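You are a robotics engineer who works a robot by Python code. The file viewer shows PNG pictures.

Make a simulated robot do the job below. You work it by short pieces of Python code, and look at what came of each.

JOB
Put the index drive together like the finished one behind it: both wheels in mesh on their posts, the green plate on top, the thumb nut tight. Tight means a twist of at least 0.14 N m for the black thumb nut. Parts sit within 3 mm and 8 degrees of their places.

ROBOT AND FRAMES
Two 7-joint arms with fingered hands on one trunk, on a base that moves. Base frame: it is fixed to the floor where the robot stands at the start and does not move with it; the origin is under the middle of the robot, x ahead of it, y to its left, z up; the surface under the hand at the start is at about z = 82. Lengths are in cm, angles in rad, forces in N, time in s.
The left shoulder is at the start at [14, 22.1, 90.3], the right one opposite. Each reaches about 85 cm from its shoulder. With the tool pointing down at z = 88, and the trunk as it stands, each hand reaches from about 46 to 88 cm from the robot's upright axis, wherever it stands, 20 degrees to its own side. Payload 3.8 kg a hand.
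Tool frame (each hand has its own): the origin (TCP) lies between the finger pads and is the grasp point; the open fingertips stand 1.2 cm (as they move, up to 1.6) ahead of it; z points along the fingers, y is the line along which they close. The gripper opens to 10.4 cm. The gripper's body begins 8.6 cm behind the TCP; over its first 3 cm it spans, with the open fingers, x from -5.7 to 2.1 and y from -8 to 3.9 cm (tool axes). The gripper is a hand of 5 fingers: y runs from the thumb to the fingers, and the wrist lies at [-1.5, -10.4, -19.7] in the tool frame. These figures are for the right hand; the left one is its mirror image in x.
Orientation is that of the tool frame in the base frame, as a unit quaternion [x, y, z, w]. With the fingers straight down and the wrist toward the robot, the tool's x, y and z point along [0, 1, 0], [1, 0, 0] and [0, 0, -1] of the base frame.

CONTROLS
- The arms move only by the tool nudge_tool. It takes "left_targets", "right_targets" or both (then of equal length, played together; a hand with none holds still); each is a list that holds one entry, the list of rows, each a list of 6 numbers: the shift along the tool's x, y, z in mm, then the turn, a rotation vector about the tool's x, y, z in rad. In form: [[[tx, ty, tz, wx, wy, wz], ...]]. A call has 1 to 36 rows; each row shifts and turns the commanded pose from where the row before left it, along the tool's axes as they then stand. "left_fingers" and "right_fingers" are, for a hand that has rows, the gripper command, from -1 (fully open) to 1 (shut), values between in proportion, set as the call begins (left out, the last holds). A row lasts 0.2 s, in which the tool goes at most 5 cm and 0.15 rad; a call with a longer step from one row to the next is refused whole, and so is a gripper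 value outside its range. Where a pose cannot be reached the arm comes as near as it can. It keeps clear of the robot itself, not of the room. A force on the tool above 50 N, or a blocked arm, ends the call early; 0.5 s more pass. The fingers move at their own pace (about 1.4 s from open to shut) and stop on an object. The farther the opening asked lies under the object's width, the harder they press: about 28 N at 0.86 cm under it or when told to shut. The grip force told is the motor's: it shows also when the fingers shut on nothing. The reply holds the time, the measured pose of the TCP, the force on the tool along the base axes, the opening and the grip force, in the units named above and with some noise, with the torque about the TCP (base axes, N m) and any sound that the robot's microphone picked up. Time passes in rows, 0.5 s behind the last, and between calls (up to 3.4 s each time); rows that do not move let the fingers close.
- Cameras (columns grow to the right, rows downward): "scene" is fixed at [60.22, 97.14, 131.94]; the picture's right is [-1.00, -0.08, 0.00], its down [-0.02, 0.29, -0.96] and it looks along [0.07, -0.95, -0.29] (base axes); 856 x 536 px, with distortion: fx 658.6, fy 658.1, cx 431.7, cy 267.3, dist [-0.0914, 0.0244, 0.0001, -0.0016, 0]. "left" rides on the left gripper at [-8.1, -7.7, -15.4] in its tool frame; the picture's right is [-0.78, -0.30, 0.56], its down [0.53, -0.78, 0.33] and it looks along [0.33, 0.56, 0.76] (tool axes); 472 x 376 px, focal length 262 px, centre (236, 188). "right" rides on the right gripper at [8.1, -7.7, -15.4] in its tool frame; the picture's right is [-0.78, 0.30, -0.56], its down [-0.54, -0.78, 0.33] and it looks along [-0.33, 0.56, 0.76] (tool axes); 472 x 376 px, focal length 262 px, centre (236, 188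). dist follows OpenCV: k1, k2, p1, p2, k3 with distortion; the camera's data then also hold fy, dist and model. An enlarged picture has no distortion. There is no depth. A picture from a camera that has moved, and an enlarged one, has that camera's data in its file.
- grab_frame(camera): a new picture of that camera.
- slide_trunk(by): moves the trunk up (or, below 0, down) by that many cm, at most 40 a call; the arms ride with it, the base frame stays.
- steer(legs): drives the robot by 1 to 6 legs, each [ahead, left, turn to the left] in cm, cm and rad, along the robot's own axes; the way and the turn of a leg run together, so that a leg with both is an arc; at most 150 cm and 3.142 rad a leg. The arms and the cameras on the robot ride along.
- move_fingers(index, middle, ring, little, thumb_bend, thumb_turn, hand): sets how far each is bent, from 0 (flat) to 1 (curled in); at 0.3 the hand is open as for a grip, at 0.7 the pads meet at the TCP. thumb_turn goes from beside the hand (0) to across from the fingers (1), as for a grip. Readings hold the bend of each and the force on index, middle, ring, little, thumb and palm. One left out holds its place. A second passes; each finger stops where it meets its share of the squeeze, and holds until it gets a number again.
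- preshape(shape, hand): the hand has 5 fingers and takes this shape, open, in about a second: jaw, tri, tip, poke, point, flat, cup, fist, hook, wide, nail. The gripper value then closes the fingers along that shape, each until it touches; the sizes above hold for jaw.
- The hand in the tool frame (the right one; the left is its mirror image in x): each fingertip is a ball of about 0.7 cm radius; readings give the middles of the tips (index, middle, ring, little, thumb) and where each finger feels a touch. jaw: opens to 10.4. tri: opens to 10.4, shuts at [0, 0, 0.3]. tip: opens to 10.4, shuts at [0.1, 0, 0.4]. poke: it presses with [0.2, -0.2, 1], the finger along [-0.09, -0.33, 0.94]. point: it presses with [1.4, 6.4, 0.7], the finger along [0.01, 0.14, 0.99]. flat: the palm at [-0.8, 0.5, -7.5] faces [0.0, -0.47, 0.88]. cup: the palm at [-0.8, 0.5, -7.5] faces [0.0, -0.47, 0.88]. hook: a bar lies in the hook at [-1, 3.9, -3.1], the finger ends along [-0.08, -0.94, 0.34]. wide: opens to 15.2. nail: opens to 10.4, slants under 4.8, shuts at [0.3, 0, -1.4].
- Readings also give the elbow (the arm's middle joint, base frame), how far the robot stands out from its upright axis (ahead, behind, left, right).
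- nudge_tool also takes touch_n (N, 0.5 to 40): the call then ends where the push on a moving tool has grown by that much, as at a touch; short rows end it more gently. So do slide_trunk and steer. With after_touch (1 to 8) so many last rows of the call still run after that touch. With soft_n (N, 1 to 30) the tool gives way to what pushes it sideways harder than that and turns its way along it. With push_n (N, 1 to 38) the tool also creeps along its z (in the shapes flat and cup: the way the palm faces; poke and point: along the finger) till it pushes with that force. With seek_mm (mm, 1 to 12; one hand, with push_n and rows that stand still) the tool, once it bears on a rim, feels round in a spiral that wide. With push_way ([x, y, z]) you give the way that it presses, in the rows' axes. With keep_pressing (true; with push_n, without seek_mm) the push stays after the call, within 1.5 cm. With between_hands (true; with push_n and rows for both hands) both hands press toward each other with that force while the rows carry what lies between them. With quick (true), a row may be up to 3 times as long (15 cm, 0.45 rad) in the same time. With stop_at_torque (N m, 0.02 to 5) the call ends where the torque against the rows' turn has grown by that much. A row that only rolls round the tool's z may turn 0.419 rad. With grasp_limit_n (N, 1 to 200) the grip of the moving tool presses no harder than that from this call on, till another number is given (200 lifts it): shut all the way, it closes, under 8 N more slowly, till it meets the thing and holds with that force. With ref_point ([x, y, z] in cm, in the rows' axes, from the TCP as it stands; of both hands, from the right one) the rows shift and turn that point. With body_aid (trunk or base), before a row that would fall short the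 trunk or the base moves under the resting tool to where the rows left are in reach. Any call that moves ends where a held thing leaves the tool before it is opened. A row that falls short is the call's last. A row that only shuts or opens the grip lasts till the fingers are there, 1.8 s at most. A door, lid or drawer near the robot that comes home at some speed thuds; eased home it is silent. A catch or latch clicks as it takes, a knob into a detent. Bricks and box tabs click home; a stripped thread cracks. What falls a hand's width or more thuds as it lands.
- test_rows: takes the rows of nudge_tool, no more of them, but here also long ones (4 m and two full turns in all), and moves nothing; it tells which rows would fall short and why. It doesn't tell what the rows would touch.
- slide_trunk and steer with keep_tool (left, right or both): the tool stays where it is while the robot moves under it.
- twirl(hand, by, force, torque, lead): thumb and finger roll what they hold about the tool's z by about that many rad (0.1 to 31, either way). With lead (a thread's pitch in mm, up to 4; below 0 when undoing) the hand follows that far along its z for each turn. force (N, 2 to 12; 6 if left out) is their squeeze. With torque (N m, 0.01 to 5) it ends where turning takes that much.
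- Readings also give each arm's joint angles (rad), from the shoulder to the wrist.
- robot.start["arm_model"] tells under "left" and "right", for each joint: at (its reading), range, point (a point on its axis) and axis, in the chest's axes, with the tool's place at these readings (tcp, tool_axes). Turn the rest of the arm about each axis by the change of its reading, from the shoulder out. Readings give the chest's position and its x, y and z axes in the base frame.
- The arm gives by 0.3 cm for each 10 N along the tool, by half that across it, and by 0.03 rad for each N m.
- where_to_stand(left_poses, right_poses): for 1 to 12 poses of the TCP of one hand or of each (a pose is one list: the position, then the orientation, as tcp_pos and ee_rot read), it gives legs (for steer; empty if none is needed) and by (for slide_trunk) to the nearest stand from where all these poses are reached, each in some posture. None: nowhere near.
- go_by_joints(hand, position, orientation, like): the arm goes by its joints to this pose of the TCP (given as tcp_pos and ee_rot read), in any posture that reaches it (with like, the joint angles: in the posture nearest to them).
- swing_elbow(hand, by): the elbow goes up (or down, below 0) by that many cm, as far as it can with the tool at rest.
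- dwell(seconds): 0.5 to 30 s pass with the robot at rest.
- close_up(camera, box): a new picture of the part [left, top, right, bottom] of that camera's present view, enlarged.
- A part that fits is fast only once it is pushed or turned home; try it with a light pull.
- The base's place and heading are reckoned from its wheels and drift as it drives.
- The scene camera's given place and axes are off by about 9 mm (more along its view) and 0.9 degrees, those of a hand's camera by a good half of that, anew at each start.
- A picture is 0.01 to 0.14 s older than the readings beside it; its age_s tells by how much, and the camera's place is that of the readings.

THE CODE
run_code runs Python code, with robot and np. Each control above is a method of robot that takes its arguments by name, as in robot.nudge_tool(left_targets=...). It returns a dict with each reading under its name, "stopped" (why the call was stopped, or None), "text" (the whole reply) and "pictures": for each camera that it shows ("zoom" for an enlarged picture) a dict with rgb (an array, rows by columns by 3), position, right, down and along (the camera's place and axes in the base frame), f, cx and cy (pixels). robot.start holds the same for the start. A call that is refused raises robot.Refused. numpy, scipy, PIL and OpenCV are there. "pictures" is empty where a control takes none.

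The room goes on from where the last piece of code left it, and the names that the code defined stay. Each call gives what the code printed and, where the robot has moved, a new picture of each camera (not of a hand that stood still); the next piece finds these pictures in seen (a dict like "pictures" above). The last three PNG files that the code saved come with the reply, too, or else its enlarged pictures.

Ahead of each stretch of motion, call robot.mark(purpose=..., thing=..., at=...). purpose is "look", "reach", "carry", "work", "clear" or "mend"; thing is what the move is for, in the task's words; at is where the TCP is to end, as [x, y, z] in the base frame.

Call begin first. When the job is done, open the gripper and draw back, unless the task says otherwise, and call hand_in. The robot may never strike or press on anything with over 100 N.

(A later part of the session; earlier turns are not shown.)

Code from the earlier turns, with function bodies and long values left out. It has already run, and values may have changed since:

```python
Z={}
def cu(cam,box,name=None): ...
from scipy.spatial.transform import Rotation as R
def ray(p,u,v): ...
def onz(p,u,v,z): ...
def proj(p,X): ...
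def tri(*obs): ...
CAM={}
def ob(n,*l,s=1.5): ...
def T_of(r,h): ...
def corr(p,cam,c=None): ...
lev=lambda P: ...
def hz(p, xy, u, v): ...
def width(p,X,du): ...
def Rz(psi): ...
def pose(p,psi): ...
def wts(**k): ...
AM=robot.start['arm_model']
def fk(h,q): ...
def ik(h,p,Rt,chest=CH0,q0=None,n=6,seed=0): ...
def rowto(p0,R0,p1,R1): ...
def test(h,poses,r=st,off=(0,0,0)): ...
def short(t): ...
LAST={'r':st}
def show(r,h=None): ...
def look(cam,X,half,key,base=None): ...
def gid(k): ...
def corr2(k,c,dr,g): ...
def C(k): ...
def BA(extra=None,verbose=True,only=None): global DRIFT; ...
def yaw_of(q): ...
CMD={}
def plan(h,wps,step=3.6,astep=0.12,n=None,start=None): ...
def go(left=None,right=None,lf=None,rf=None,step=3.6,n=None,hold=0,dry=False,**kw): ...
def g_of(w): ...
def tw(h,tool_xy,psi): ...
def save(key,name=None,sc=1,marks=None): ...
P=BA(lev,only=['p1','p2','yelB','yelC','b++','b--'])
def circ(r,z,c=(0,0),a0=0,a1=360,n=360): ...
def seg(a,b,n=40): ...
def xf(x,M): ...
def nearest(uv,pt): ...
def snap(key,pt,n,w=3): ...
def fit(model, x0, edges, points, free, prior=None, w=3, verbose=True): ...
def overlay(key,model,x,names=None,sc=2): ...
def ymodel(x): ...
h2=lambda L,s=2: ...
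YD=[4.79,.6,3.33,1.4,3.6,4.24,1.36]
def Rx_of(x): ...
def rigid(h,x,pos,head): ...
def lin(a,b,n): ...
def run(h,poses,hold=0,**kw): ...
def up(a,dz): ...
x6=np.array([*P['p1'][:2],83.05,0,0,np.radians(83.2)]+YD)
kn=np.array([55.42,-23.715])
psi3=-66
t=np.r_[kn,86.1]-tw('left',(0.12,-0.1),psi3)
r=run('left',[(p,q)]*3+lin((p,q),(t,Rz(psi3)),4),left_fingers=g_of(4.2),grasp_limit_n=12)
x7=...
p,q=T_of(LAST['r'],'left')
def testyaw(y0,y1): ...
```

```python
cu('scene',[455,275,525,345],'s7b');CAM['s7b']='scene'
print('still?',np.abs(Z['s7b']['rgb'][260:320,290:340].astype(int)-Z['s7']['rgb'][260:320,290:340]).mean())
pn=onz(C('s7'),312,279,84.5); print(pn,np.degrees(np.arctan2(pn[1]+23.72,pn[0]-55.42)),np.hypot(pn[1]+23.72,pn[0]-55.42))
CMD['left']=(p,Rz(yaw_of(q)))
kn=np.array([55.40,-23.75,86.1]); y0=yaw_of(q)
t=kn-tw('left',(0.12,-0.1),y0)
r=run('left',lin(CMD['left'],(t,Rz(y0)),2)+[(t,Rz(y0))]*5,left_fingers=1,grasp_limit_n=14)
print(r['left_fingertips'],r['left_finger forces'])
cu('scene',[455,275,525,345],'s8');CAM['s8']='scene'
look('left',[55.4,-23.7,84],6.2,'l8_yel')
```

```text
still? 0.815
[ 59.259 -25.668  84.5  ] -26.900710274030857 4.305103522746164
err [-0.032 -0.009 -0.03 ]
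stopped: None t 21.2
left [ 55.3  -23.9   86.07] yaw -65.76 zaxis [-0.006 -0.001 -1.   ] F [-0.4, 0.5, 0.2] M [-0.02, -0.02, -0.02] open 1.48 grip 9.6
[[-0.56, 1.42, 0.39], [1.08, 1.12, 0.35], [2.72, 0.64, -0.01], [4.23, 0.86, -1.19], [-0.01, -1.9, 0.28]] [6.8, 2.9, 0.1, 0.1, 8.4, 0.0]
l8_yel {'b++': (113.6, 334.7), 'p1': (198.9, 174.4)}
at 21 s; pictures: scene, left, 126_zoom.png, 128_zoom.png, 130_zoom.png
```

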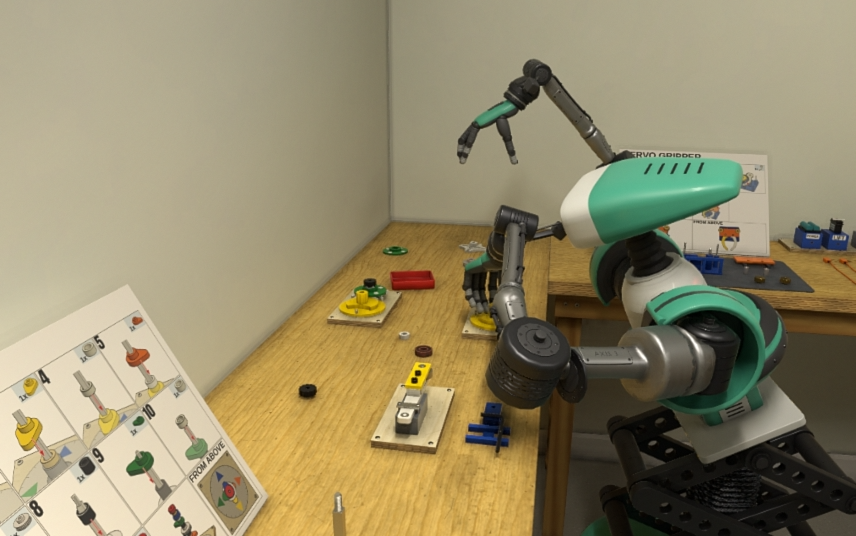

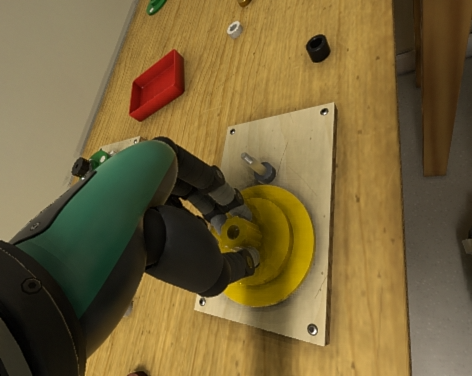

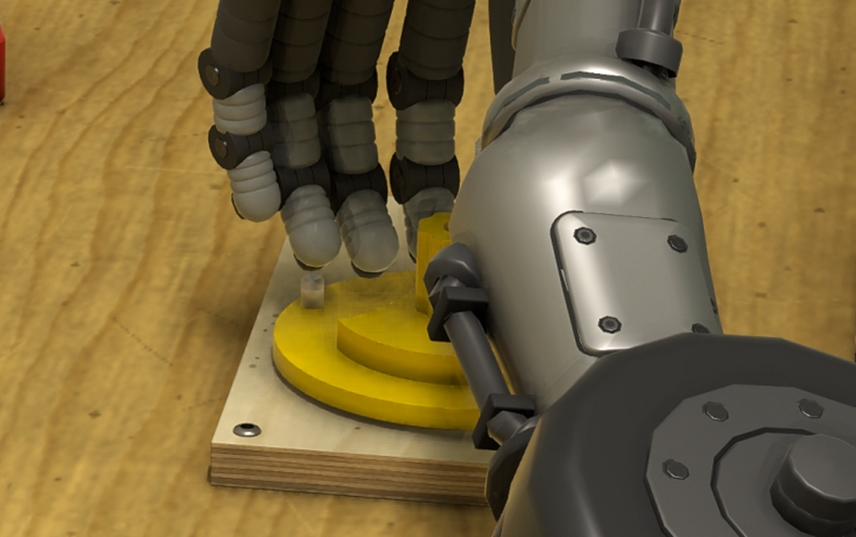

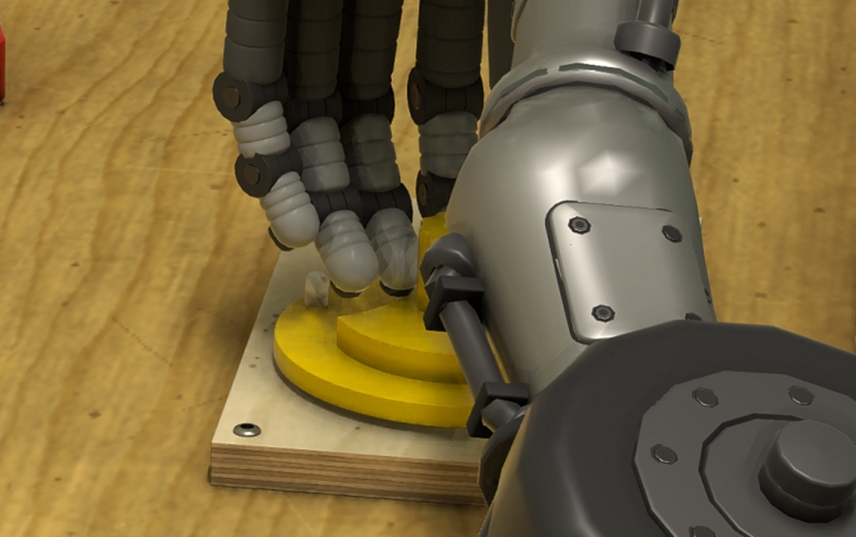

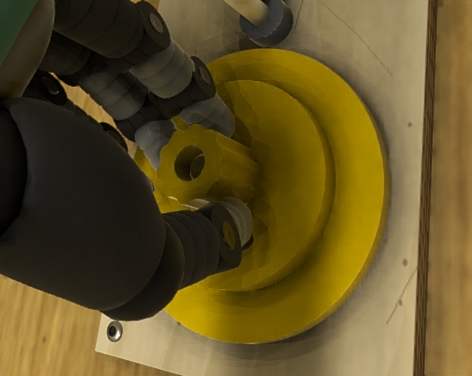

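```python
pn=onz(C('s8'),316,275,84.5); hd=np.degrees(np.arctan2(pn[1]+23.72,pn[0]-55.42)); print(hd)
p,q=CMD['left']; dA=83.2-hd; n=17
v=np.minimum(1,np.minimum((np.arange(n)+1)/2.5,(n-np.arange(n))/3.5)); ts=np.cumsum(v)/v.sum()
ps=[(kn+R.from_euler('z',dA*t,degrees=True).apply(p-kn),R.from_euler('z',dA*t,degrees=True)*q) for t in ts]
robot.mark(purpose='mend',thing='yellow wheel',at=list(map(float,ps[-1][0])))
r=run('left',ps)
print(r['left_fingertips'],r['left_finger forces'],r['left_elbow'])
cu('scene',[455,275,535,345],'s9');CAM['s9']='scene'
look('left',[55.4,-23.7,84],6.2,'l9_yel')
```

```text
-31.003728752525518
err [-0.136  0.124 -0.13 ]
stopped: None t 24.9
left [ 55.42 -23.63  85.97] yaw 48.42 zaxis [-0.002  0.007 -1.   ] F [-4.5, 2.8, -0.3] M [0.02, 0.01, 0.01] open 1.25 grip 13.8
[[-0.62, 1.37, 0.46], [1.24, 1.13, 0.38], [2.72, 0.64, -0.01], [4.23, 0.86, -1.19], [0.06, -1.84, 0.36]] [8.9, 3.3, 0.0, 0.0, 12.3, 0.0] [48.58, 2.1, 108.31]
l9_yel {'b++': (206.3, 22.9), 'b-+': (91.1, 237.7), 'p1': (199.3, 173.9), 'p2': (359.8, 285.3)}
at 25 s; pictures: scene, left, 133_zoom.png, 135_zoom.png
```

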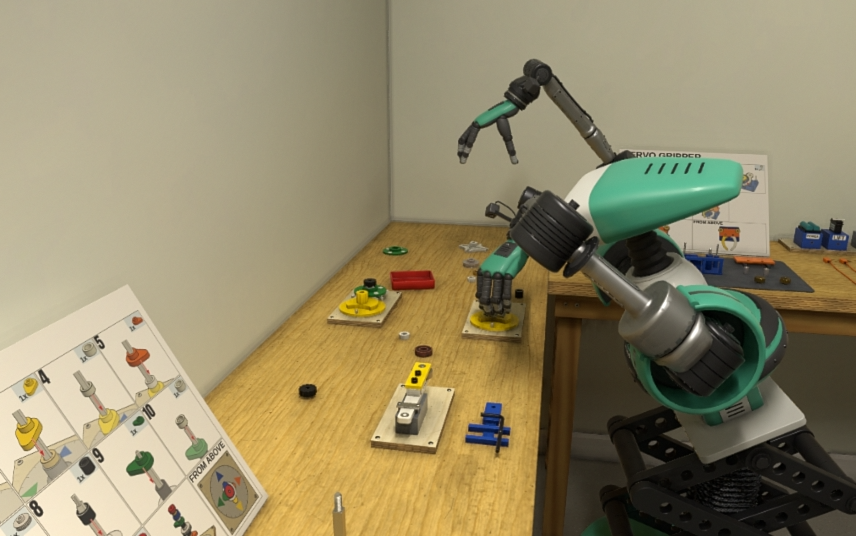

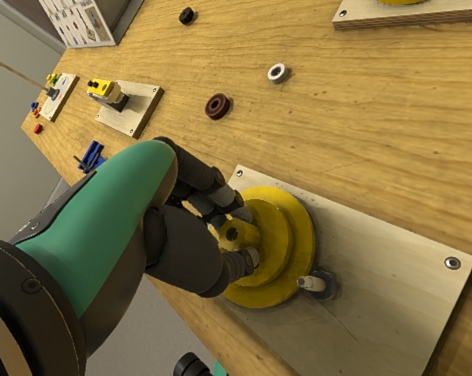

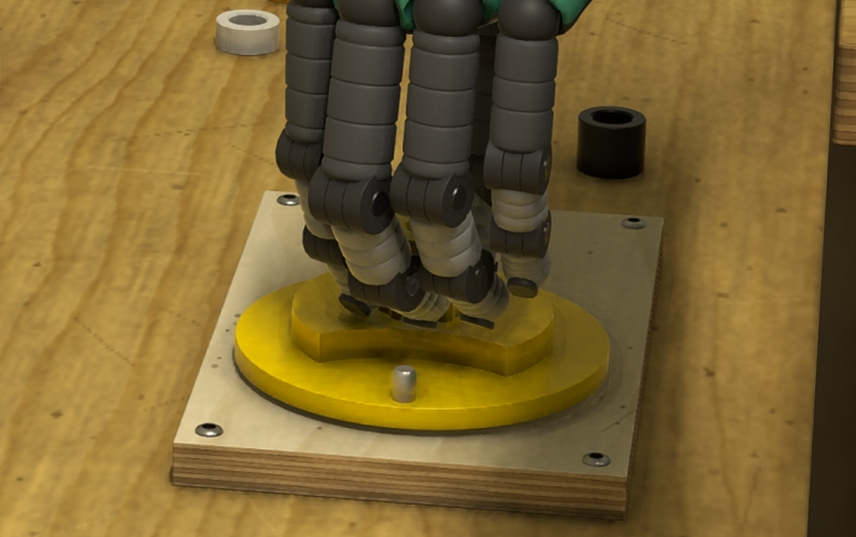

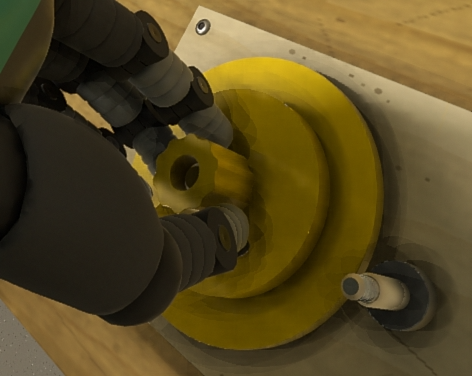

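```python
pn=onz(C('s9'),404,370,84.5); hd=np.degrees(np.arctan2(pn[1]+23.72,pn[0]-55.42)); print('pin heading',hd,pn)
p,q=CMD['left']; a=(p+[-0.13,0.09,0],q)
robot.mark(purpose='clear',thing='yellow wheel',at=[55.5,-23.5,90])
r=run('left',[a]*5+lin(a,up(a,1.2),1)+lin(up(a,1.2),up(a,4.2),2),left_fingers=g_of(4.0))
cu('scene',[455,275,535,345],'s10');CAM['s10']='scene'
look('left',[55.2,-26,84],7,'l10_yel')
```

```text
pin heading 82.04368863217586 [ 55.992 -19.626  84.5  ]
err [ 0.054 -0.096 -0.02 ]
stopped: None t 26.9
left [ 55.48 -23.76  90.28] yaw 48.31 zaxis [-0.003  0.003 -1.   ] F [-0.2, 0.3, -0.8] M [0.0, -0.02, 0.01] open 4.06 grip 0.0
l10_yel {'b++': (152.9, 16.2), 'b-+': (56.0, 199.5), 'p1': (160.7, 150.1), 'p2': (303.6, 243.7)}
at 27 s; pictures: scene, left, 138_zoom.png, 140_zoom.png
```

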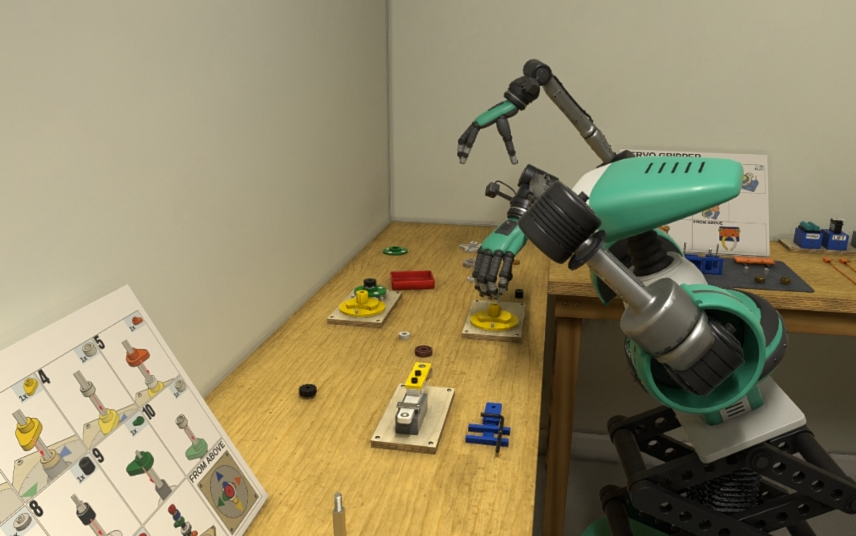

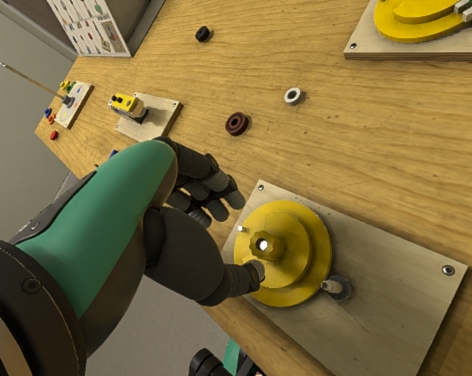

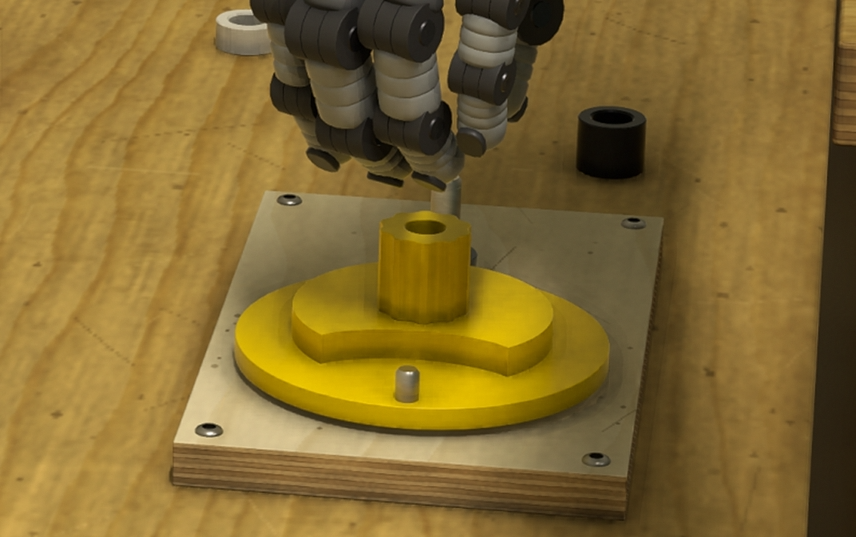

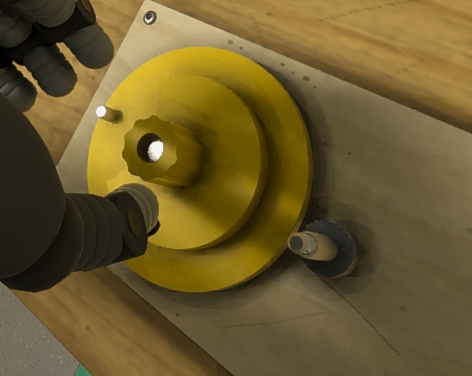

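```python
ob('b++',('l10_yel',150,17),('l9_yel',202,26));ob('p2',('l10_yel',295,243),('l9_yel',350,286))
ob('yelD',('l10_yel',149,148),('s10',425,227));ob('pinD',('l10_yel',101,112),('s10',407,370))
P=BA(lev,only=['p1','p2','yelD','pinD','star','green','nut','myel','mnut'])
print(np.degrees(np.arctan2(*(P['pinD']-P['yelD'])[1::-1])))
robot.mark(purpose='reach',thing='star wheel',at=[59.9,-80.9,83.6])
r=show(robot.preshape(shape='tip',hand='right'),'right'); print(r['right_fingertips'],r['right_bend'])
```

```text
scene [ 0.165 -0.17  -0.187] [-0.361  0.745 -0.038] sd [0.281 0.169 0.313] [0.071 0.132 0.086]
left [-0.201  0.127 -0.574] [ 0.274  0.091 -0.22 ] sd [0.092 0.084 0.102] [0.163 0.159 0.136]
right [-0.035  0.146 -1.041] [-0.189  0.516  0.244] sd [0.096 0.108 0.13 ] [0.183 0.156 0.128]
drift [-0.032 -0.059  0.   ]
left [ 43.87  -3.35 121.99] [ 0.006 -0.004 -0.02 ] [-0.042  0.027 -0.003]
left [ 44.85 -19.49 105.69] [ 0.057  0.072 -0.016] [ 0.058 -0.034  0.05 ]
left [ 55.38 -19.55 121.77] [ 0.005 -0.002  0.044] [-0.    -0.076 -0.015]
left [ 56.37 -34.9  101.4 ] [ 0.031 -0.011  0.006] [-0.004 -0.031 -0.032]
left [ 56.41 -34.89 105.66] [ 0.012 -0.025 -0.002] [-0.013 -0.014 -0.003]
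left [ 70.48 -11.72 100.35] [-0.021  0.025  0.01 ] [0.022 0.012 0.015]
left [ 70.51 -11.74 100.32] [-0.033 -0.001 -0.005] [-0.004  0.025  0.015]
left [ 78.21 -16.64 103.66] [-0.022 -0.028 -0.019] [-0.037  0.016  0.019]
right [ 37.77 -30.8  126.14] [ 0.007 -0.003 -0.012] [-0.011 -0.006 -0.007]
right [ 49.26 -46.87 126.12] [-0.014 -0.01   0.023] [-0.024 -0.01  -0.056]
green [ 81.166 -76.583  83.041] [0.176 0.184 0.156]
mnut [ 81.685 -34.944  87.474] [0.102 0.1   0.122]
myel [ 82.414 -28.957  86.845] [0.096 0.101 0.12 ]
nut [85.282  6.204 83.289] [0.102 0.145 0.126]
p1 [ 55.332 -23.677  86.275] [0.071 0.081 0.116]
p2 [ 54.59  -29.646  87.145] [0.068 0.071 0.112]
pinD [ 55.828 -19.469  84.619] [0.072 0.106 0.115]
star [ 59.704 -81.002  83.845] [0.16  0.227 0.164]
yelD [ 55.347 -23.691  86.848] [0.071 0.094 0.113]
res ('l_th', 'l_thumb', 247, 240, 10) [ -8.81  -22.206]
83.50338006258742
stopped: None t 27.8
right [ 56.79 -54.81 110.82] yaw -0.16 zaxis [ 0.     0.003 -1.   ] F [0.2, 0.9, 0.4] M [0.0, 0.0, 0.03] open 9.8 grip 0.1
[[0.09, 5.85, 0.24], [-0.84, -0.39, -4.16], [-2.55, -0.65, -5.18], [-3.6, -0.94, -5.75], [0.01, -5.98, 0.25]] [0.31, 0.9, 0.93, 0.93, 0.33, 0.97]
at 28 s; pictures: scene, right
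```

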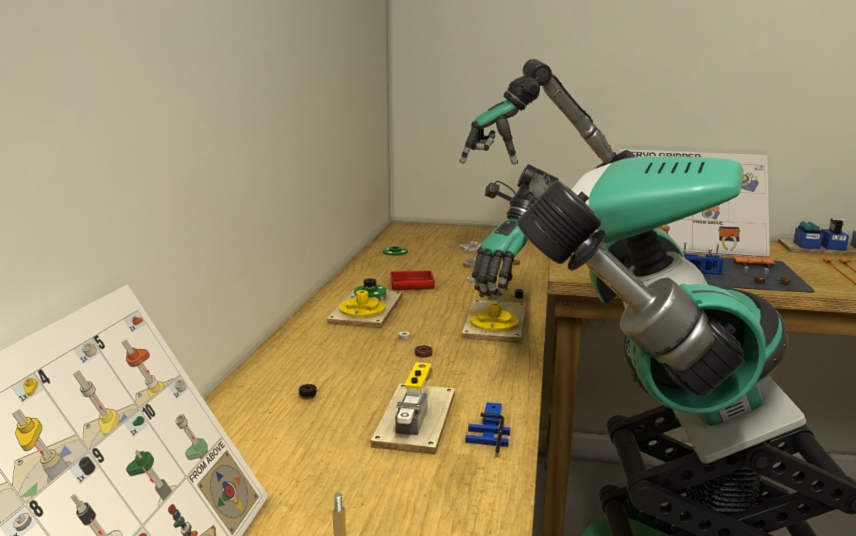

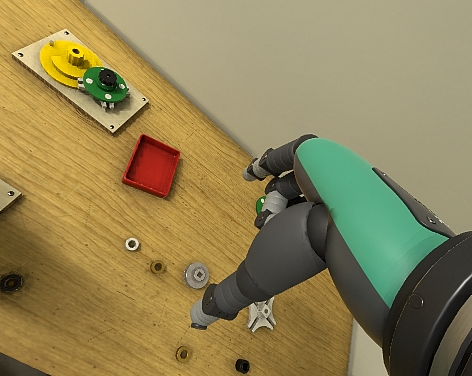

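```python
CMD['left']=(CMD['left'][0],Rz(yaw_of(CMD['left'][1])))
S=P['star']
r=go(left=[([58,-20,94],44),([76,1,96],15)],right=[([59,-76,96],-24),([S[0],S[1],86.8],-28)],rf=g_of(3.9))
print(r['right_fingertips'],r['right_joint angles'],r['right_elbow'],r['left_elbow'])
look('right',S+[0,0,-1],5,'r11_star'); look('scene',S,4,'s11_star')
save('r11_star',sc=2); save('s11_star')
```

```text
left err [-4.7  -5.31 -0.27]
right err [-0.634  3.492  8.52 ]
stopped: stopped in row 12 (right hand): the arm was blocked (forearm on something outside); the commanded pose is now the measured one t 33.8
left [71.3  -4.31 95.73] yaw 22.43 zaxis [-0.006  0.002 -1.   ] F [-0.4, 0.8, 0.6] M [0.0, 0.02, -0.01] open 4.06 grip 0.0
right [ 59.07 -77.51  95.32] yaw -25.42 zaxis [ 0.001  0.003 -1.   ] F [-0.2, 0.0, 0.2] M [-0.01, 0.01, 0.02] open 3.85 grip 0.1
[[0.02, 2.69, 0.4], [-0.8, -0.28, -4.66], [-2.52, -0.64, -5.47], [-3.69, -0.83, -6.08], [-0.07, -2.76, 0.4]] [0.942, 1.454, 0.435, 1.489, 1.159, -1.819, 0.157] [28.7, -67.31, 90.21] [45.89, 20.74, 106.04]
r11_star {'star': (254.0, 180.9)}
s11_star {'star': (426.3, 265.5)}
at 34 s; pictures: scene, right, left, r11_star.png, s11_star.png
```

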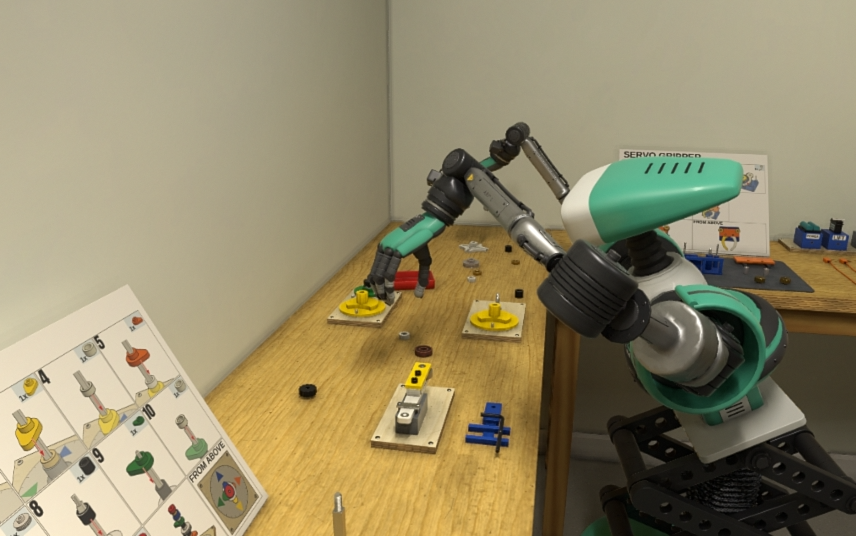

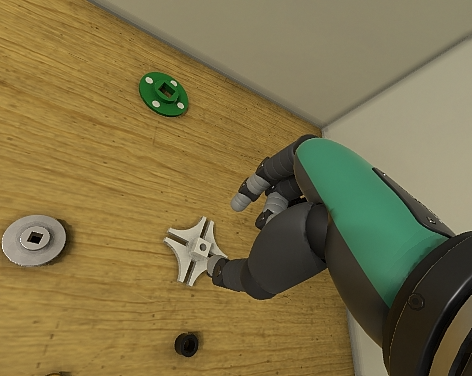

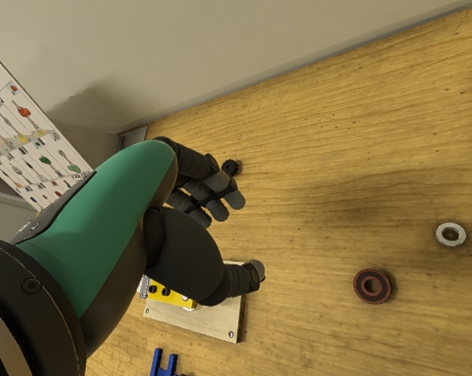

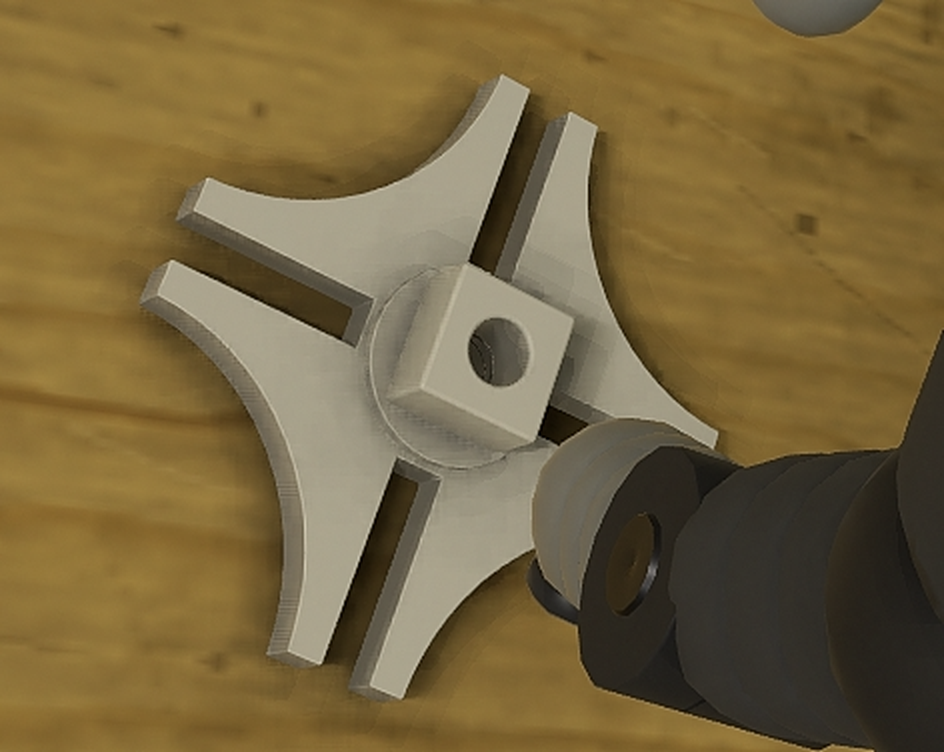

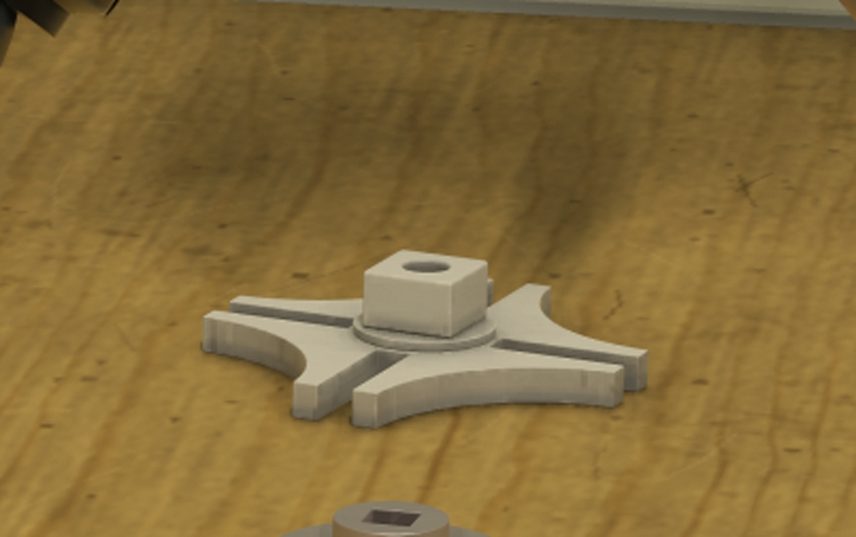

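```python
print(r['text'])
def chest_of(r): return np.array(r['chest position']),np.array(r['chest axes']).T
def jac(h,q):
    p,Rm,pts=fk(h,q); J=np.zeros((6,7))
    for i in range(7):
        d=np.array(q,float); d[i]+=1e-5; p2,R2,_=fk(h,d); J[:3,i]=(p2-p)/1e-5/100; J[3:,i]=R.from_matrix(R2@Rm.T).as_rotvec()/1e-5
    return p,Rm,pts,J
def simik(h,q,poses,chest,kn=0.0,Wt=None):
    q=np.array(q,float); lo,hi=np.array(AM[h]['range']).T; out=[]
    for P_,R_ in poses:
        pc=chest[1].T@(P_-chest[0]); Rc=chest[1].T@R_.as_matrix()
        for it in range(4):
            p,Rm,pts,J=jac(h,q); e=np.r_[(pc-p)/100,R.from_matrix(Rc@Rm.T).as_rotvec()]
            Jp=J.T@np.linalg.inv(J@J.T+1e-5*np.eye(6)); dq=Jp@e
            if it==0 and kn: dq+=(np.eye(7)-Jp@J)@(kn*((lo+hi)/2-q)/((hi-lo)/2)**2)
            q=np.clip(q+dq,lo,hi)
        out.append((q.copy(),chest[1]@fk(h,q)[2][3]+chest[0]))
    return out
def poses_of(rows,p,q):
    o=[]
    for w in rows: p=p+q.apply(np.array(w[:3])/10); q=q*R.from_rotvec(w[3:]); o.append((p,q))
    return o
ch=chest_of(r)
a=(np.array([56.75,-54.8,110.8]),Rz(0))
for kn in(0,.05,.2):
    o=simik('right',[0.663,2.075,0.66,1.552,2.023,-1.714,0.286],lin(a,T_of(r,'right'),12),ch,kn); print(kn,o[-1])
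    o=simik('left',[2.601,0.426,-1.093,1.588,1.482,-2.011,1.122],lin((np.array([63.11,-11.45,106.52]),Rz(0)),(np.array([82.73,-6.53,88.32]),Rz(20)),12),ch,kn); print(kn,o[-1],'seen [2.316, 0.424, -1.44, 1.344, 1.136, -1.651, 1.192] [52.06, 15.53, 98.22]')
cu('scene',[590,225,830,320])
```

```text
time: 33.8
left_tcp_pos: [71.3, -4.31, 95.73]
left_ee_rot: [0.556, 0.831, -0.001, -0.003]
left_contact_force: [-0.4, 0.8, 0.6]
left_moment: [0.0, 0.02, -0.01]
left_opening: 4.06
left_gripper_force: 0.0
left_shape: jaw
left_bend: [0.55, 0.55, 0.54, 0.54, 0.55, 1.0]
left_finger forces: [0.1, 0.0, 0.0, 0.1, 0.0, 0.0]
left_fingertips: [[-0.63, 2.79, 0.42], [1.12, 2.68, 0.43], [2.71, 2.79, 0.16], [4.3, 3.03, -1.16], [-0.02, -2.82, 0.28]]
left_joint angles: [2.683, 0.618, -1.616, 1.698, 1.485, -1.749, 1.389]
left_elbow: [45.89, 20.74, 106.04]
right_tcp_pos: [59.07, -77.51, 95.32]
right_ee_rot: [0.845, 0.534, 0.001, -0.001]
right_contact_force: [-0.2, 0.0, 0.2]
right_moment: [-0.01, 0.01, 0.02]
right_opening: 3.85
right_gripper_force: 0.1
right_shape: tip
right_bend: [0.54, 0.93, 0.95, 0.96, 0.55, 1.0]
right_finger forces: [0.0, 0.0, 0.0, 0.1, 0.1, 0.1]
right_fingertips: [[0.02, 2.69, 0.4], [-0.8, -0.28, -4.66], [-2.52, -0.64, -5.47], [-3.69, -0.83, -6.08], [-0.07, -2.76, 0.4]]
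right_joint angles: [0.942, 1.454, 0.435, 1.489, 1.159, -1.819, 0.157]
right_elbow: [28.7, -67.31, 90.21]
left joints allow a turn about the tool's z of: [2.618, -1.222]
right joints allow a turn about the tool's z of: [2.269, -1.396]
the right forearm leant on something, up to 38 N
trunk travel left (down, up): [-2.9, 42.7]
robot x, y, heading: [11.36, -16.11, -0.001]
stands out: [65.5, 35.6, 43.2, 68.2]
chest position: [21.73, -16.07, 92.67]
chest axes: [[0.8904, -0.0009, -0.4552], [0.0011, 1.0, 0.0002], [0.4552, -0.0007, 0.8904]]
stops so far: 1
stopped in row 12 (right hand): the arm was blocked (forearm on something outside); the commanded pose is now the measured one
0 (array([ 0.91 ,  1.464,  0.457,  1.491,  1.173, -1.812,  0.163]), array([ 28.375, -67.355,  90.353]))
0 (array([ 2.276,  0.421, -1.401,  1.343,  1.101, -1.664,  1.187]), array([52.271, 15.271, 97.814])) seen [2.316, 0.424, -1.44, 1.344, 1.136, -1.651, 1.192] [52.06, 15.53, 98.22]
0.05 (array([ 0.929,  1.46 ,  0.442,  1.491,  1.168, -1.816,  0.161]), array([ 28.472, -67.343,  90.276]))
0.05 (array([ 2.239,  0.414, -1.345,  1.343,  1.057, -1.692,  1.172]), array([52.529, 15.11 , 96.968])) seen [2.316, 0.424, -1.44, 1.344, 1.136, -1.651, 1.192] [52.06, 15.53, 98.22]
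0.2 (array([ 0.974,  1.448,  0.41 ,  1.491,  1.153, -1.826,  0.156]), array([ 28.734, -67.307,  90.072]))
0.2 (array([ 2.151,  0.39 , -1.214,  1.343,  0.947, -1.755,  1.131]), array([53.084, 14.536, 94.952])) seen [2.316, 0.424, -1.44, 1.344, 1.136, -1.651, 1.192] [52.06, 15.53, 98.22]
at 34 s; pictures: 151_zoom.png
```

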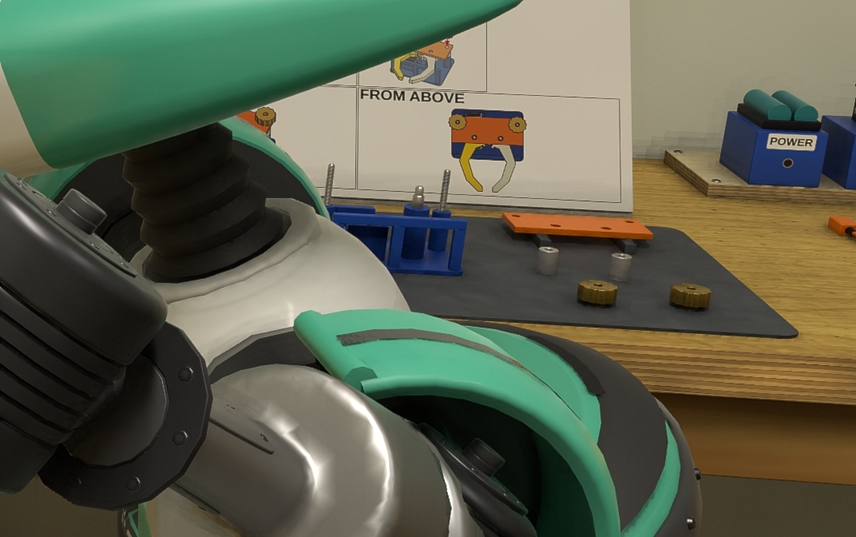

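```python
def swing(h,q,chest,by):
    q=np.array(q,float); p0,R0,pts=fk(h,q); z0=(chest[1]@pts[3])[2]; lo,hi=np.array(AM[h]['range']).T
    for it in range(400):
        p,Rm,pts,J=jac(h,q); nv=np.linalg.svd(J)[2][-1]
        z=(chest[1]@pts[3])[2]; dz=(chest[1]@fk(h,q+1e-3*nv)[2][3])[2]-z
        if z-z0>=by or abs(dz)<1e-3: break
        e=np.r_[(p0-p)/100,R.from_matrix(R0@Rm.T).as_rotvec()]
        q=q+np.sign(dz)*nv*.02+np.linalg.pinv(J)@e
    return q
def simpath(h,q,legs,chest,start):
    for name,wps in legs:
        rows,end=plan(h,wps,start=start); o=simik(h,q,poses_of(rows,*start),chest); q=o[-1][0]; start=end
        lo,hi=np.array(AM[h]['range']).T
        print('  ',name,'elbow end',o[-1][1].round(0),'min z %.1f'%min(e[2] for _,e in o),'q',q.round(2),'margin %.2f'%min(np.minimum(a-lo,hi-a).min() for a,_ in o))
    return q
legs=[('star',[([59.7,-81,86.8],-28),([59.7,-81,83.6],-28)]),
 ('post',[([59.7,-81,87],-28),([58,-72,92],-20),([55,-36,92.5],30),([54.6,-29.6,89.5],38),([54.6,-29.6,85.7],38)]),
 ('green',[([54.6,-29.6,90],38),([60,-40,94],20),([79,-73,90],-33),([81.2,-76.6,83.3],-35)]),
 ('post',[([81.2,-76.6,86],-35),([76,-68,92],-25),([57,-34,92.5],25),([54.6,-29.6,89.5],31),([54.6,-29.6,86.2],31)]),
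 ('away',[([54.6,-29.6,90],31),([58,-58,98],0)])]
for by in(14,18,22,26):
    q=swing('right',r['right_joint angles'],ch,by); print(by,q.round(2),ch[1]@fk('right',q)[2][3]+ch[0])
    simpath('right',q,legs,ch,(np.array(r['right_tcp_pos']),Rz(-25.4)))
```

```text
14 [ 0.45  1.51  0.86  1.49  1.24 -1.76  0.18] [ 27.153 -67.461  91.354]
   star elbow end [ 26. -66.  83.] min z 82.9 q [ 0.38  1.23  0.86  1.58  1.03 -1.64  0.12] margin 0.26
   post elbow end [ 29. -65. 103.] min z 83.9 q [ 0.34  1.95  0.69  2.46  1.94 -1.    0.47] margin 0.05
   green elbow end [ 41. -61. 101.] min z 100.7 q [-0.37  2.21  0.58  0.87  1.87 -0.97  0.42] margin 0.08
   post elbow end [ 29. -64. 104.] min z 100.4 q [ 0.38  2.    0.69  2.48  1.91 -1.01  0.64] margin 0.04
   away elbow end [ 27. -67.  93.] min z 93.2 q [ 0.69  1.57  0.66  1.9   1.65 -1.79  0.34] margin 0.06
18 [ 0.45  1.51  0.86  1.49  1.24 -1.76  0.18] [ 27.153 -67.461  91.354]
   star elbow end [ 26. -66.  83.] min z 82.9 q [ 0.38  1.23  0.86  1.58  1.03 -1.64  0.12] margin 0.26
   post elbow end [ 29. -65. 103.] min z 83.9 q [ 0.34  1.95  0.69  2.46  1.94 -1.    0.47] margin 0.05
   green elbow end [ 41. -61. 101.] min z 100.7 q [-0.37  2.21  0.58  0.87  1.87 -0.97  0.42] margin 0.08
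   post elbow end [ 29. -64. 104.] min z 100.4 q [ 0.38  2.    0.69  2.48  1.91 -1.01  0.64] margin 0.04
   away elbow end [ 27. -67.  93.] min z 93.2 q [ 0.69  1.57  0.66  1.9   1.65 -1.79  0.34] margin 0.06
22 [ 0.45  1.51  0.86  1.49  1.24 -1.76  0.18] [ 27.153 -67.461  91.354]
   star elbow end [ 26. -66.  83.] min z 82.9 q [ 0.38  1.23  0.86  1.58  1.03 -1.64  0.12] margin 0.26
   post elbow end [ 29. -65. 103.] min z 83.9 q [ 0.34  1.95  0.69  2.46  1.94 -1.    0.47] margin 0.05
   green elbow end [ 41. -61. 101.] min z 100.7 q [-0.37  2.21  0.58  0.87  1.87 -0.97  0.42] margin 0.08
   post elbow end [ 29. -64. 104.] min z 100.4 q [ 0.38  2.    0.69  2.48  1.91 -1.01  0.64] margin 0.04
   away elbow end [ 27. -67.  93.] min z 93.2 q [ 0.69  1.57  0.66  1.9   1.65 -1.79  0.34] margin 0.06
26 [ 0.45  1.51  0.86  1.49  1.24 -1.76  0.18] [ 27.153 -67.461  91.354]
   star elbow end [ 26. -66.  83.] min z 82.9 q [ 0.38  1.23  0.86  1.58  1.03 -1.64  0.12] margin 0.26
   post elbow end [ 29. -65. 103.] min z 83.9 q [ 0.34  1.95  0.69  2.46  1.94 -1.    0.47] margin 0.05
   green elbow end [ 41. -61. 101.] min z 100.7 q [-0.37  2.21  0.58  0.87  1.87 -0.97  0.42] margin 0.08
   post elbow end [ 29. -64. 104.] min z 100.4 q [ 0.38  2.    0.69  2.48  1.91 -1.01  0.64] margin 0.04
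   away elbow end [ 27. -67.  93.] min z 93.2 q [ 0.69  1.57  0.66  1.9   1.65 -1.79  0.34] margin 0.06
at 34 s; pictures: none, as the robot has not moved
```

```python
def trace(h,q,chest,sgn,n=260,every=20):
    q=np.array(q,float); p0,R0,pts=fk(h,q); lo,hi=np.array(AM[h]['range']).T; prev=None; out=[]
    for it in range(n):
        p,Rm,pts,J=jac(h,q); nv=np.linalg.svd(J)[2][-1]
        if prev is None: nv=nv*np.sign(nv[0])*sgn
        elif nv@prev<0: nv=-nv
        prev=nv; e=np.r_[(p0-p)/100,R.from_matrix(R0@Rm.T).as_rotvec()]
        m=np.minimum(q-lo,hi-q).min()
        if it%every==0 or m<0: print('  ',q.round(2),(chest[1]@pts[3]+chest[0]).round(1),'margin %.2f'%m)
        if m<0: break
        q=q+nv*.03+np.linalg.pinv(J)@e
print([ (ch[1]@x+ch[0]).round(1) for x in fk('right',r['right_joint angles'])[2]])
for s_ in(1,-1): print(s_); trace('right',r['right_joint angles'],ch,s_,every=12)
for ps,pp in[(-28,[59.7,-81,83.6]),(-118,[59.7,-81,83.6]),(62,[59.7,-81,83.6])]:
    print('yaw',ps)
    for e,m,q,el in ik('right',pp,Rz(ps),ch,n=14):
        if e<.1: print('  ',round(m,2),q.round(2),el.round(1))
```

```text
[array([ 25.2, -31.3,  90.9]), array([ 25.2, -38.2,  90.9]), array([ 25.7, -46.9,  90. ]), array([ 28.6, -67.3,  90.2]), array([ 35.1, -71.6,  97.8]), array([ 49. , -74.5, 115. ]), array([ 51.9, -76. , 110.6])]
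1
   [ 0.94  1.45  0.44  1.49  1.16 -1.82  0.16] [ 28.6 -67.3  90.2] margin 0.19
   [ 1.19  1.34  0.3   1.49  1.02 -1.91  0.11] [ 31.1 -66.8  88.4] margin 0.09
   [ 1.34  1.21  0.3   1.49  0.83 -2.01  0.02] [ 34.3 -65.8  86.8] margin -0.01
-1
   [ 0.94  1.45  0.44  1.49  1.16 -1.82  0.16] [ 28.6 -67.3  90.2] margin 0.19
   [ 0.67  1.5   0.66  1.49  1.22 -1.78  0.17] [ 27.6 -67.4  91. ] margin 0.23
   [ 0.41  1.51  0.9   1.49  1.24 -1.76  0.18] [ 27.1 -67.5  91.4] margin 0.25
   [ 0.14  1.52  1.14  1.49  1.26 -1.74  0.19] [ 26.8 -67.5  91.7] margin 0.26
   [-0.12  1.53  1.39  1.49  1.28 -1.73  0.19] [ 26.5 -67.5  91.9] margin 0.27
   [-0.38  1.53  1.64  1.49  1.29 -1.72  0.19] [ 26.3 -67.5  92.1] margin 0.28
   [-0.64  1.53  1.89  1.49  1.3  -1.71  0.2 ] [ 26.1 -67.5  92.4] margin 0.29
   [-0.9   1.52  2.13  1.49  1.32 -1.7   0.2 ] [ 25.9 -67.5  92.6] margin 0.25
   [-1.16  1.51  2.38  1.49  1.34 -1.68  0.2 ] [ 25.5 -67.4  93. ] margin -0.01
yaw -28
   0.38 [ 0.32  1.24  0.89  1.58  1.05 -1.62  0.13] [ 26.  -66.5  83.3]
   0.09 [-0.77  1.34  1.68  1.58 -1.8   1.37 -2.92] [ 21.5 -67.3  89.9]
   0.52 [ 2.41  0.12  1.49  1.58 -1.32 -1.39 -1.28] [ 51.9 -44.6 101.4]
   0.02 [ 1.    0.91  0.69  1.58 -2.6   1.91  2.98] [ 35.4 -62.4  77.8]
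   0.02 [ 1.    0.91  0.69  1.58 -2.6   1.91  2.98] [ 35.4 -62.4  77.8]
   0.09 [-0.77  1.34  1.68  1.58 -1.8   1.37 -2.92] [ 21.5 -67.3  89.9]
   0.09 [-0.77  1.34  1.68  1.58 -1.8   1.37 -2.92] [ 21.5 -67.3  89.9]
   0.4 [ 0.98  2.17 -0.69  1.58  1.98 -0.84  0.17] [ 20.  -63.4 104.9]
   0.4 [ 0.98  2.17 -0.69  1.58  1.98 -0.84  0.17] [ 20.  -63.4 104.9]
   0.02 [ 0.49  2.55 -0.8   1.58 -0.21  0.54  2.76] [ 26.8 -56.3 113.9]
   0.02 [ 1.    0.91  0.69  1.58 -2.6   1.91  2.98] [ 35.4 -62.4  77.8]
yaw -118
   0.38 [ 0.25  2.18 -0.06  1.37  1.61 -1.62  1.89] [ 31.7 -62.2 106.4]
   0.3 [ 0.25  2.09  0.05  1.37 -1.65  1.71 -1.25] [ 31.2 -63.5 104.4]
   0.39 [ 2.57 -0.02  1.82  1.37  0.48  1.05 -2.18] [ 50.9 -40.6 105. ]
   0.41 [ 2.06  0.01  1.23  1.37 -1.92 -1.4   0.65] [ 54.4 -41.3  92.5]
   0.4 [ 1.85  0.12  0.97  1.37 -1.63 -1.61  0.61] [ 53.7 -44.1  87. ]
   0.38 [ 0.25  2.18 -0.06  1.37 -1.54  1.62 -1.25] [ 31.7 -62.2 106.4]
   0.4 [ 1.85  0.12  0.97  1.37 -1.63 -1.61  0.61] [ 53.7 -44.1  87. ]
   0.38 [ 0.25  2.18 -0.06  1.37 -1.54  1.62 -1.25] [ 31.7 -62.2 106.4]
   0.43 [ 2.01  0.03  1.16  1.37  1.3   1.45 -2.51] [ 54.4 -41.8  91.1]
   0.0 [ 2.94  1.38 -2.26  1.37  1.03 -2.01  1.79] [ 31.6 -66.4  95.8]
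   0.0 [ 2.94  1.38 -2.26  1.37  1.03 -2.01  1.79] [ 31.6 -66.4  95.8]
yaw 62
   0.03 [-0.57  2.04  0.85  0.22  2.49 -1.98 -1.84] [ 39.4 -63.2  96.9]
   0.02 [ 2.55  1.1  -2.19  0.22 -0.74  1.98  1.31] [ 39.4 -63.2  96.8]
   0.0 [ 2.56  0.92  2.23  0.22 -2.1  -2.01 -2.01] [ 39.9 -62.8  97.2]
   0.0 [ 2.56  0.92  2.23  0.22 -2.1  -2.01 -2.01] [ 39.9 -62.8  97.2]
   0.05 [-0.5   2.11  0.12  0.22 -0.01  1.95  1.24] [ 39.5 -63.1  97.1]
   0.02 [ 2.55  1.1  -2.19  0.22 -0.74  1.98  1.31] [ 39.4 -63.2  96.8]
   0.03 [-0.53  2.19 -0.55  0.22 -2.49 -1.98 -1.98] [ 39.7 -62.9  97.2]
   0.03 [-0.53  2.19 -0.55  0.22 -2.49 -1.98 -1.98] [ 39.7 -62.9  97.2]
   0.02 [ 2.55  1.1  -2.19  0.22  2.4  -1.98 -1.83] [ 39.4 -63.2  96.8]
   0.05 [-0.5   2.11  0.12  0.22 -0.01  1.95  1.24] [ 39.5 -63.1  97.1]
   0.02 [ 2.55  1.1  -2.19  0.22 -0.74  1.98  1.31] [ 39.4 -63.2  96.8]
   0.05 [-0.5   2.11  0.12  0.22 -0.01  1.95  1.24] [ 39.5 -63.1  97.1]
at 34 s; pictures: none, as the robot has not moved
```

```python
hov=(np.array([59.7,-81,89.0]),Rz(-28))
e,m,qh,el=ik('right',*hov,ch,q0=[0.98,2.17,-0.69,1.58,1.98,-0.84,0.17],n=1)[0]; print(e,m,qh,el)
for s_ in(1,-1): print(s_); trace('right',qh,ch,s_,every=10)
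q0=np.array(r['right_joint angles'])
for t in np.linspace(0,1,9):
    p_,R_,pts=fk('right',q0+(qh-q0)*t); print((ch[1]@p_+ch[0]).round(1),(ch[1]@R_)[:,2].round(2),(ch[1]@pts[3]+ch[0]).round(1))
legs[0]=('star',[([59.7,-81,83.6],-28)])
simpath('right',qh,legs,ch,hov);
```

```text
5.0853905235073964e-14 0.39999999999952385 [ 0.968  2.166 -0.555  1.492  1.997 -0.99   0.143] [ 20.249 -63.227 105.331]
1
   [ 0.97  2.17 -0.55  1.49  2.   -0.99  0.14] [ 20.2 -63.2 105.3] margin 0.40
   [ 1.12  2.04 -0.54  1.49  1.81 -1.11  0.19] [ 20.1 -64.9 101.9] margin 0.53
   [ 1.3   1.92 -0.57  1.49  1.66 -1.24  0.22] [ 20.6 -66.1  98.5] margin 0.64
   [ 1.52  1.83 -0.67  1.49  1.54 -1.34  0.22] [ 21.4 -66.9  95.7] margin 0.67
   [ 1.75  1.77 -0.82  1.49  1.45 -1.41  0.21] [ 22.2 -67.2  93.9] margin 0.60
   [ 1.98  1.74 -0.99  1.49  1.4  -1.45  0.21] [ 22.8 -67.4  92.6] margin 0.55
   [ 2.21  1.72 -1.18  1.49  1.35 -1.49  0.2 ] [ 23.4 -67.5  91.7] margin 0.52
   [ 2.43  1.71 -1.37  1.49  1.32 -1.52  0.19] [ 23.9 -67.5  91. ] margin 0.49
   [ 2.66  1.71 -1.56  1.49  1.28 -1.55  0.18] [ 24.3 -67.5  90.3] margin 0.31
   [ 2.88  1.71 -1.75  1.49  1.25 -1.57  0.18] [ 24.8 -67.5  89.7] margin 0.08
   [ 2.97  1.71 -1.83  1.49  1.24 -1.59  0.17] [ 25.  -67.5  89.4] margin -0.01
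-1
   [ 0.97  2.17 -0.55  1.49  2.   -0.99  0.14] [ 20.2 -63.2 105.3] margin 0.40
   [ 0.84  2.28 -0.59  1.49  2.2  -0.88  0.06] [ 21.  -61.3 108.4] margin 0.28
   [ 0.73  2.39 -0.64  1.49  2.41 -0.79 -0.04] [ 22.3 -59.4 111. ] margin 0.17
   [ 0.64  2.49 -0.7   1.49  2.63 -0.73 -0.17] [ 23.9 -57.5 112.9] margin 0.08
   [ 0.55  2.57 -0.75  1.49  2.85 -0.69 -0.31] [ 25.7 -55.7 114.4] margin -0.00
[ 59.  -77.6  95.3] [ 0.  0. -1.] [ 28.6 -67.3  90.2]
[ 60.8 -76.7  95.3] [-0.01 -0.04 -1.  ] [ 27.7 -67.4  92.2]
[ 62.1 -76.   94.8] [-0.02 -0.07 -1.  ] [ 26.7 -67.3  94.3]
[ 62.9 -75.6  93.9] [-0.03 -0.08 -1.  ] [ 25.7 -67.   96.3]
[ 63.3 -75.7  92.8] [-0.04 -0.07 -1.  ] [ 24.7 -66.6  98.2]
[ 63.1 -76.3  91.6] [-0.04 -0.06 -1.  ] [ 23.6 -66.  100.1]
[ 62.5 -77.3  90.5] [-0.04 -0.04 -1.  ] [ 22.5 -65.2 101.9]
[ 61.3 -78.9  89.6] [-0.03 -0.02 -1.  ] [ 21.4 -64.3 103.7]
[ 59.7 -81.   89. ] [-0. -0. -1.] [ 20.2 -63.2 105.3]
   star elbow end [ 20. -64. 104.] min z 104.4 q [ 1.    2.15 -0.69  1.58  1.95 -0.86  0.18] margin 0.40
   post elbow end [ 24. -60. 111.] min z 104.6 q [ 0.69  2.29  0.31  2.46  2.28 -0.7   0.24] margin 0.05
   green elbow end [ 42. -58. 104.] min z 104.4 q [-0.28  2.37  0.17  0.87  2.27 -0.84  0.33] margin 0.08
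   post elbow end [ 23. -58. 112.] min z 104.6 q [ 0.72  2.35  0.32  2.48  2.25 -0.7   0.4 ] margin 0.04
   away elbow end [ 17. -63. 105.] min z 105.2 q [ 1.16  2.17 -0.19  1.9   2.12 -1.27  0.17] margin 0.06
at 34 s; pictures: none, as the robot has not moved
```

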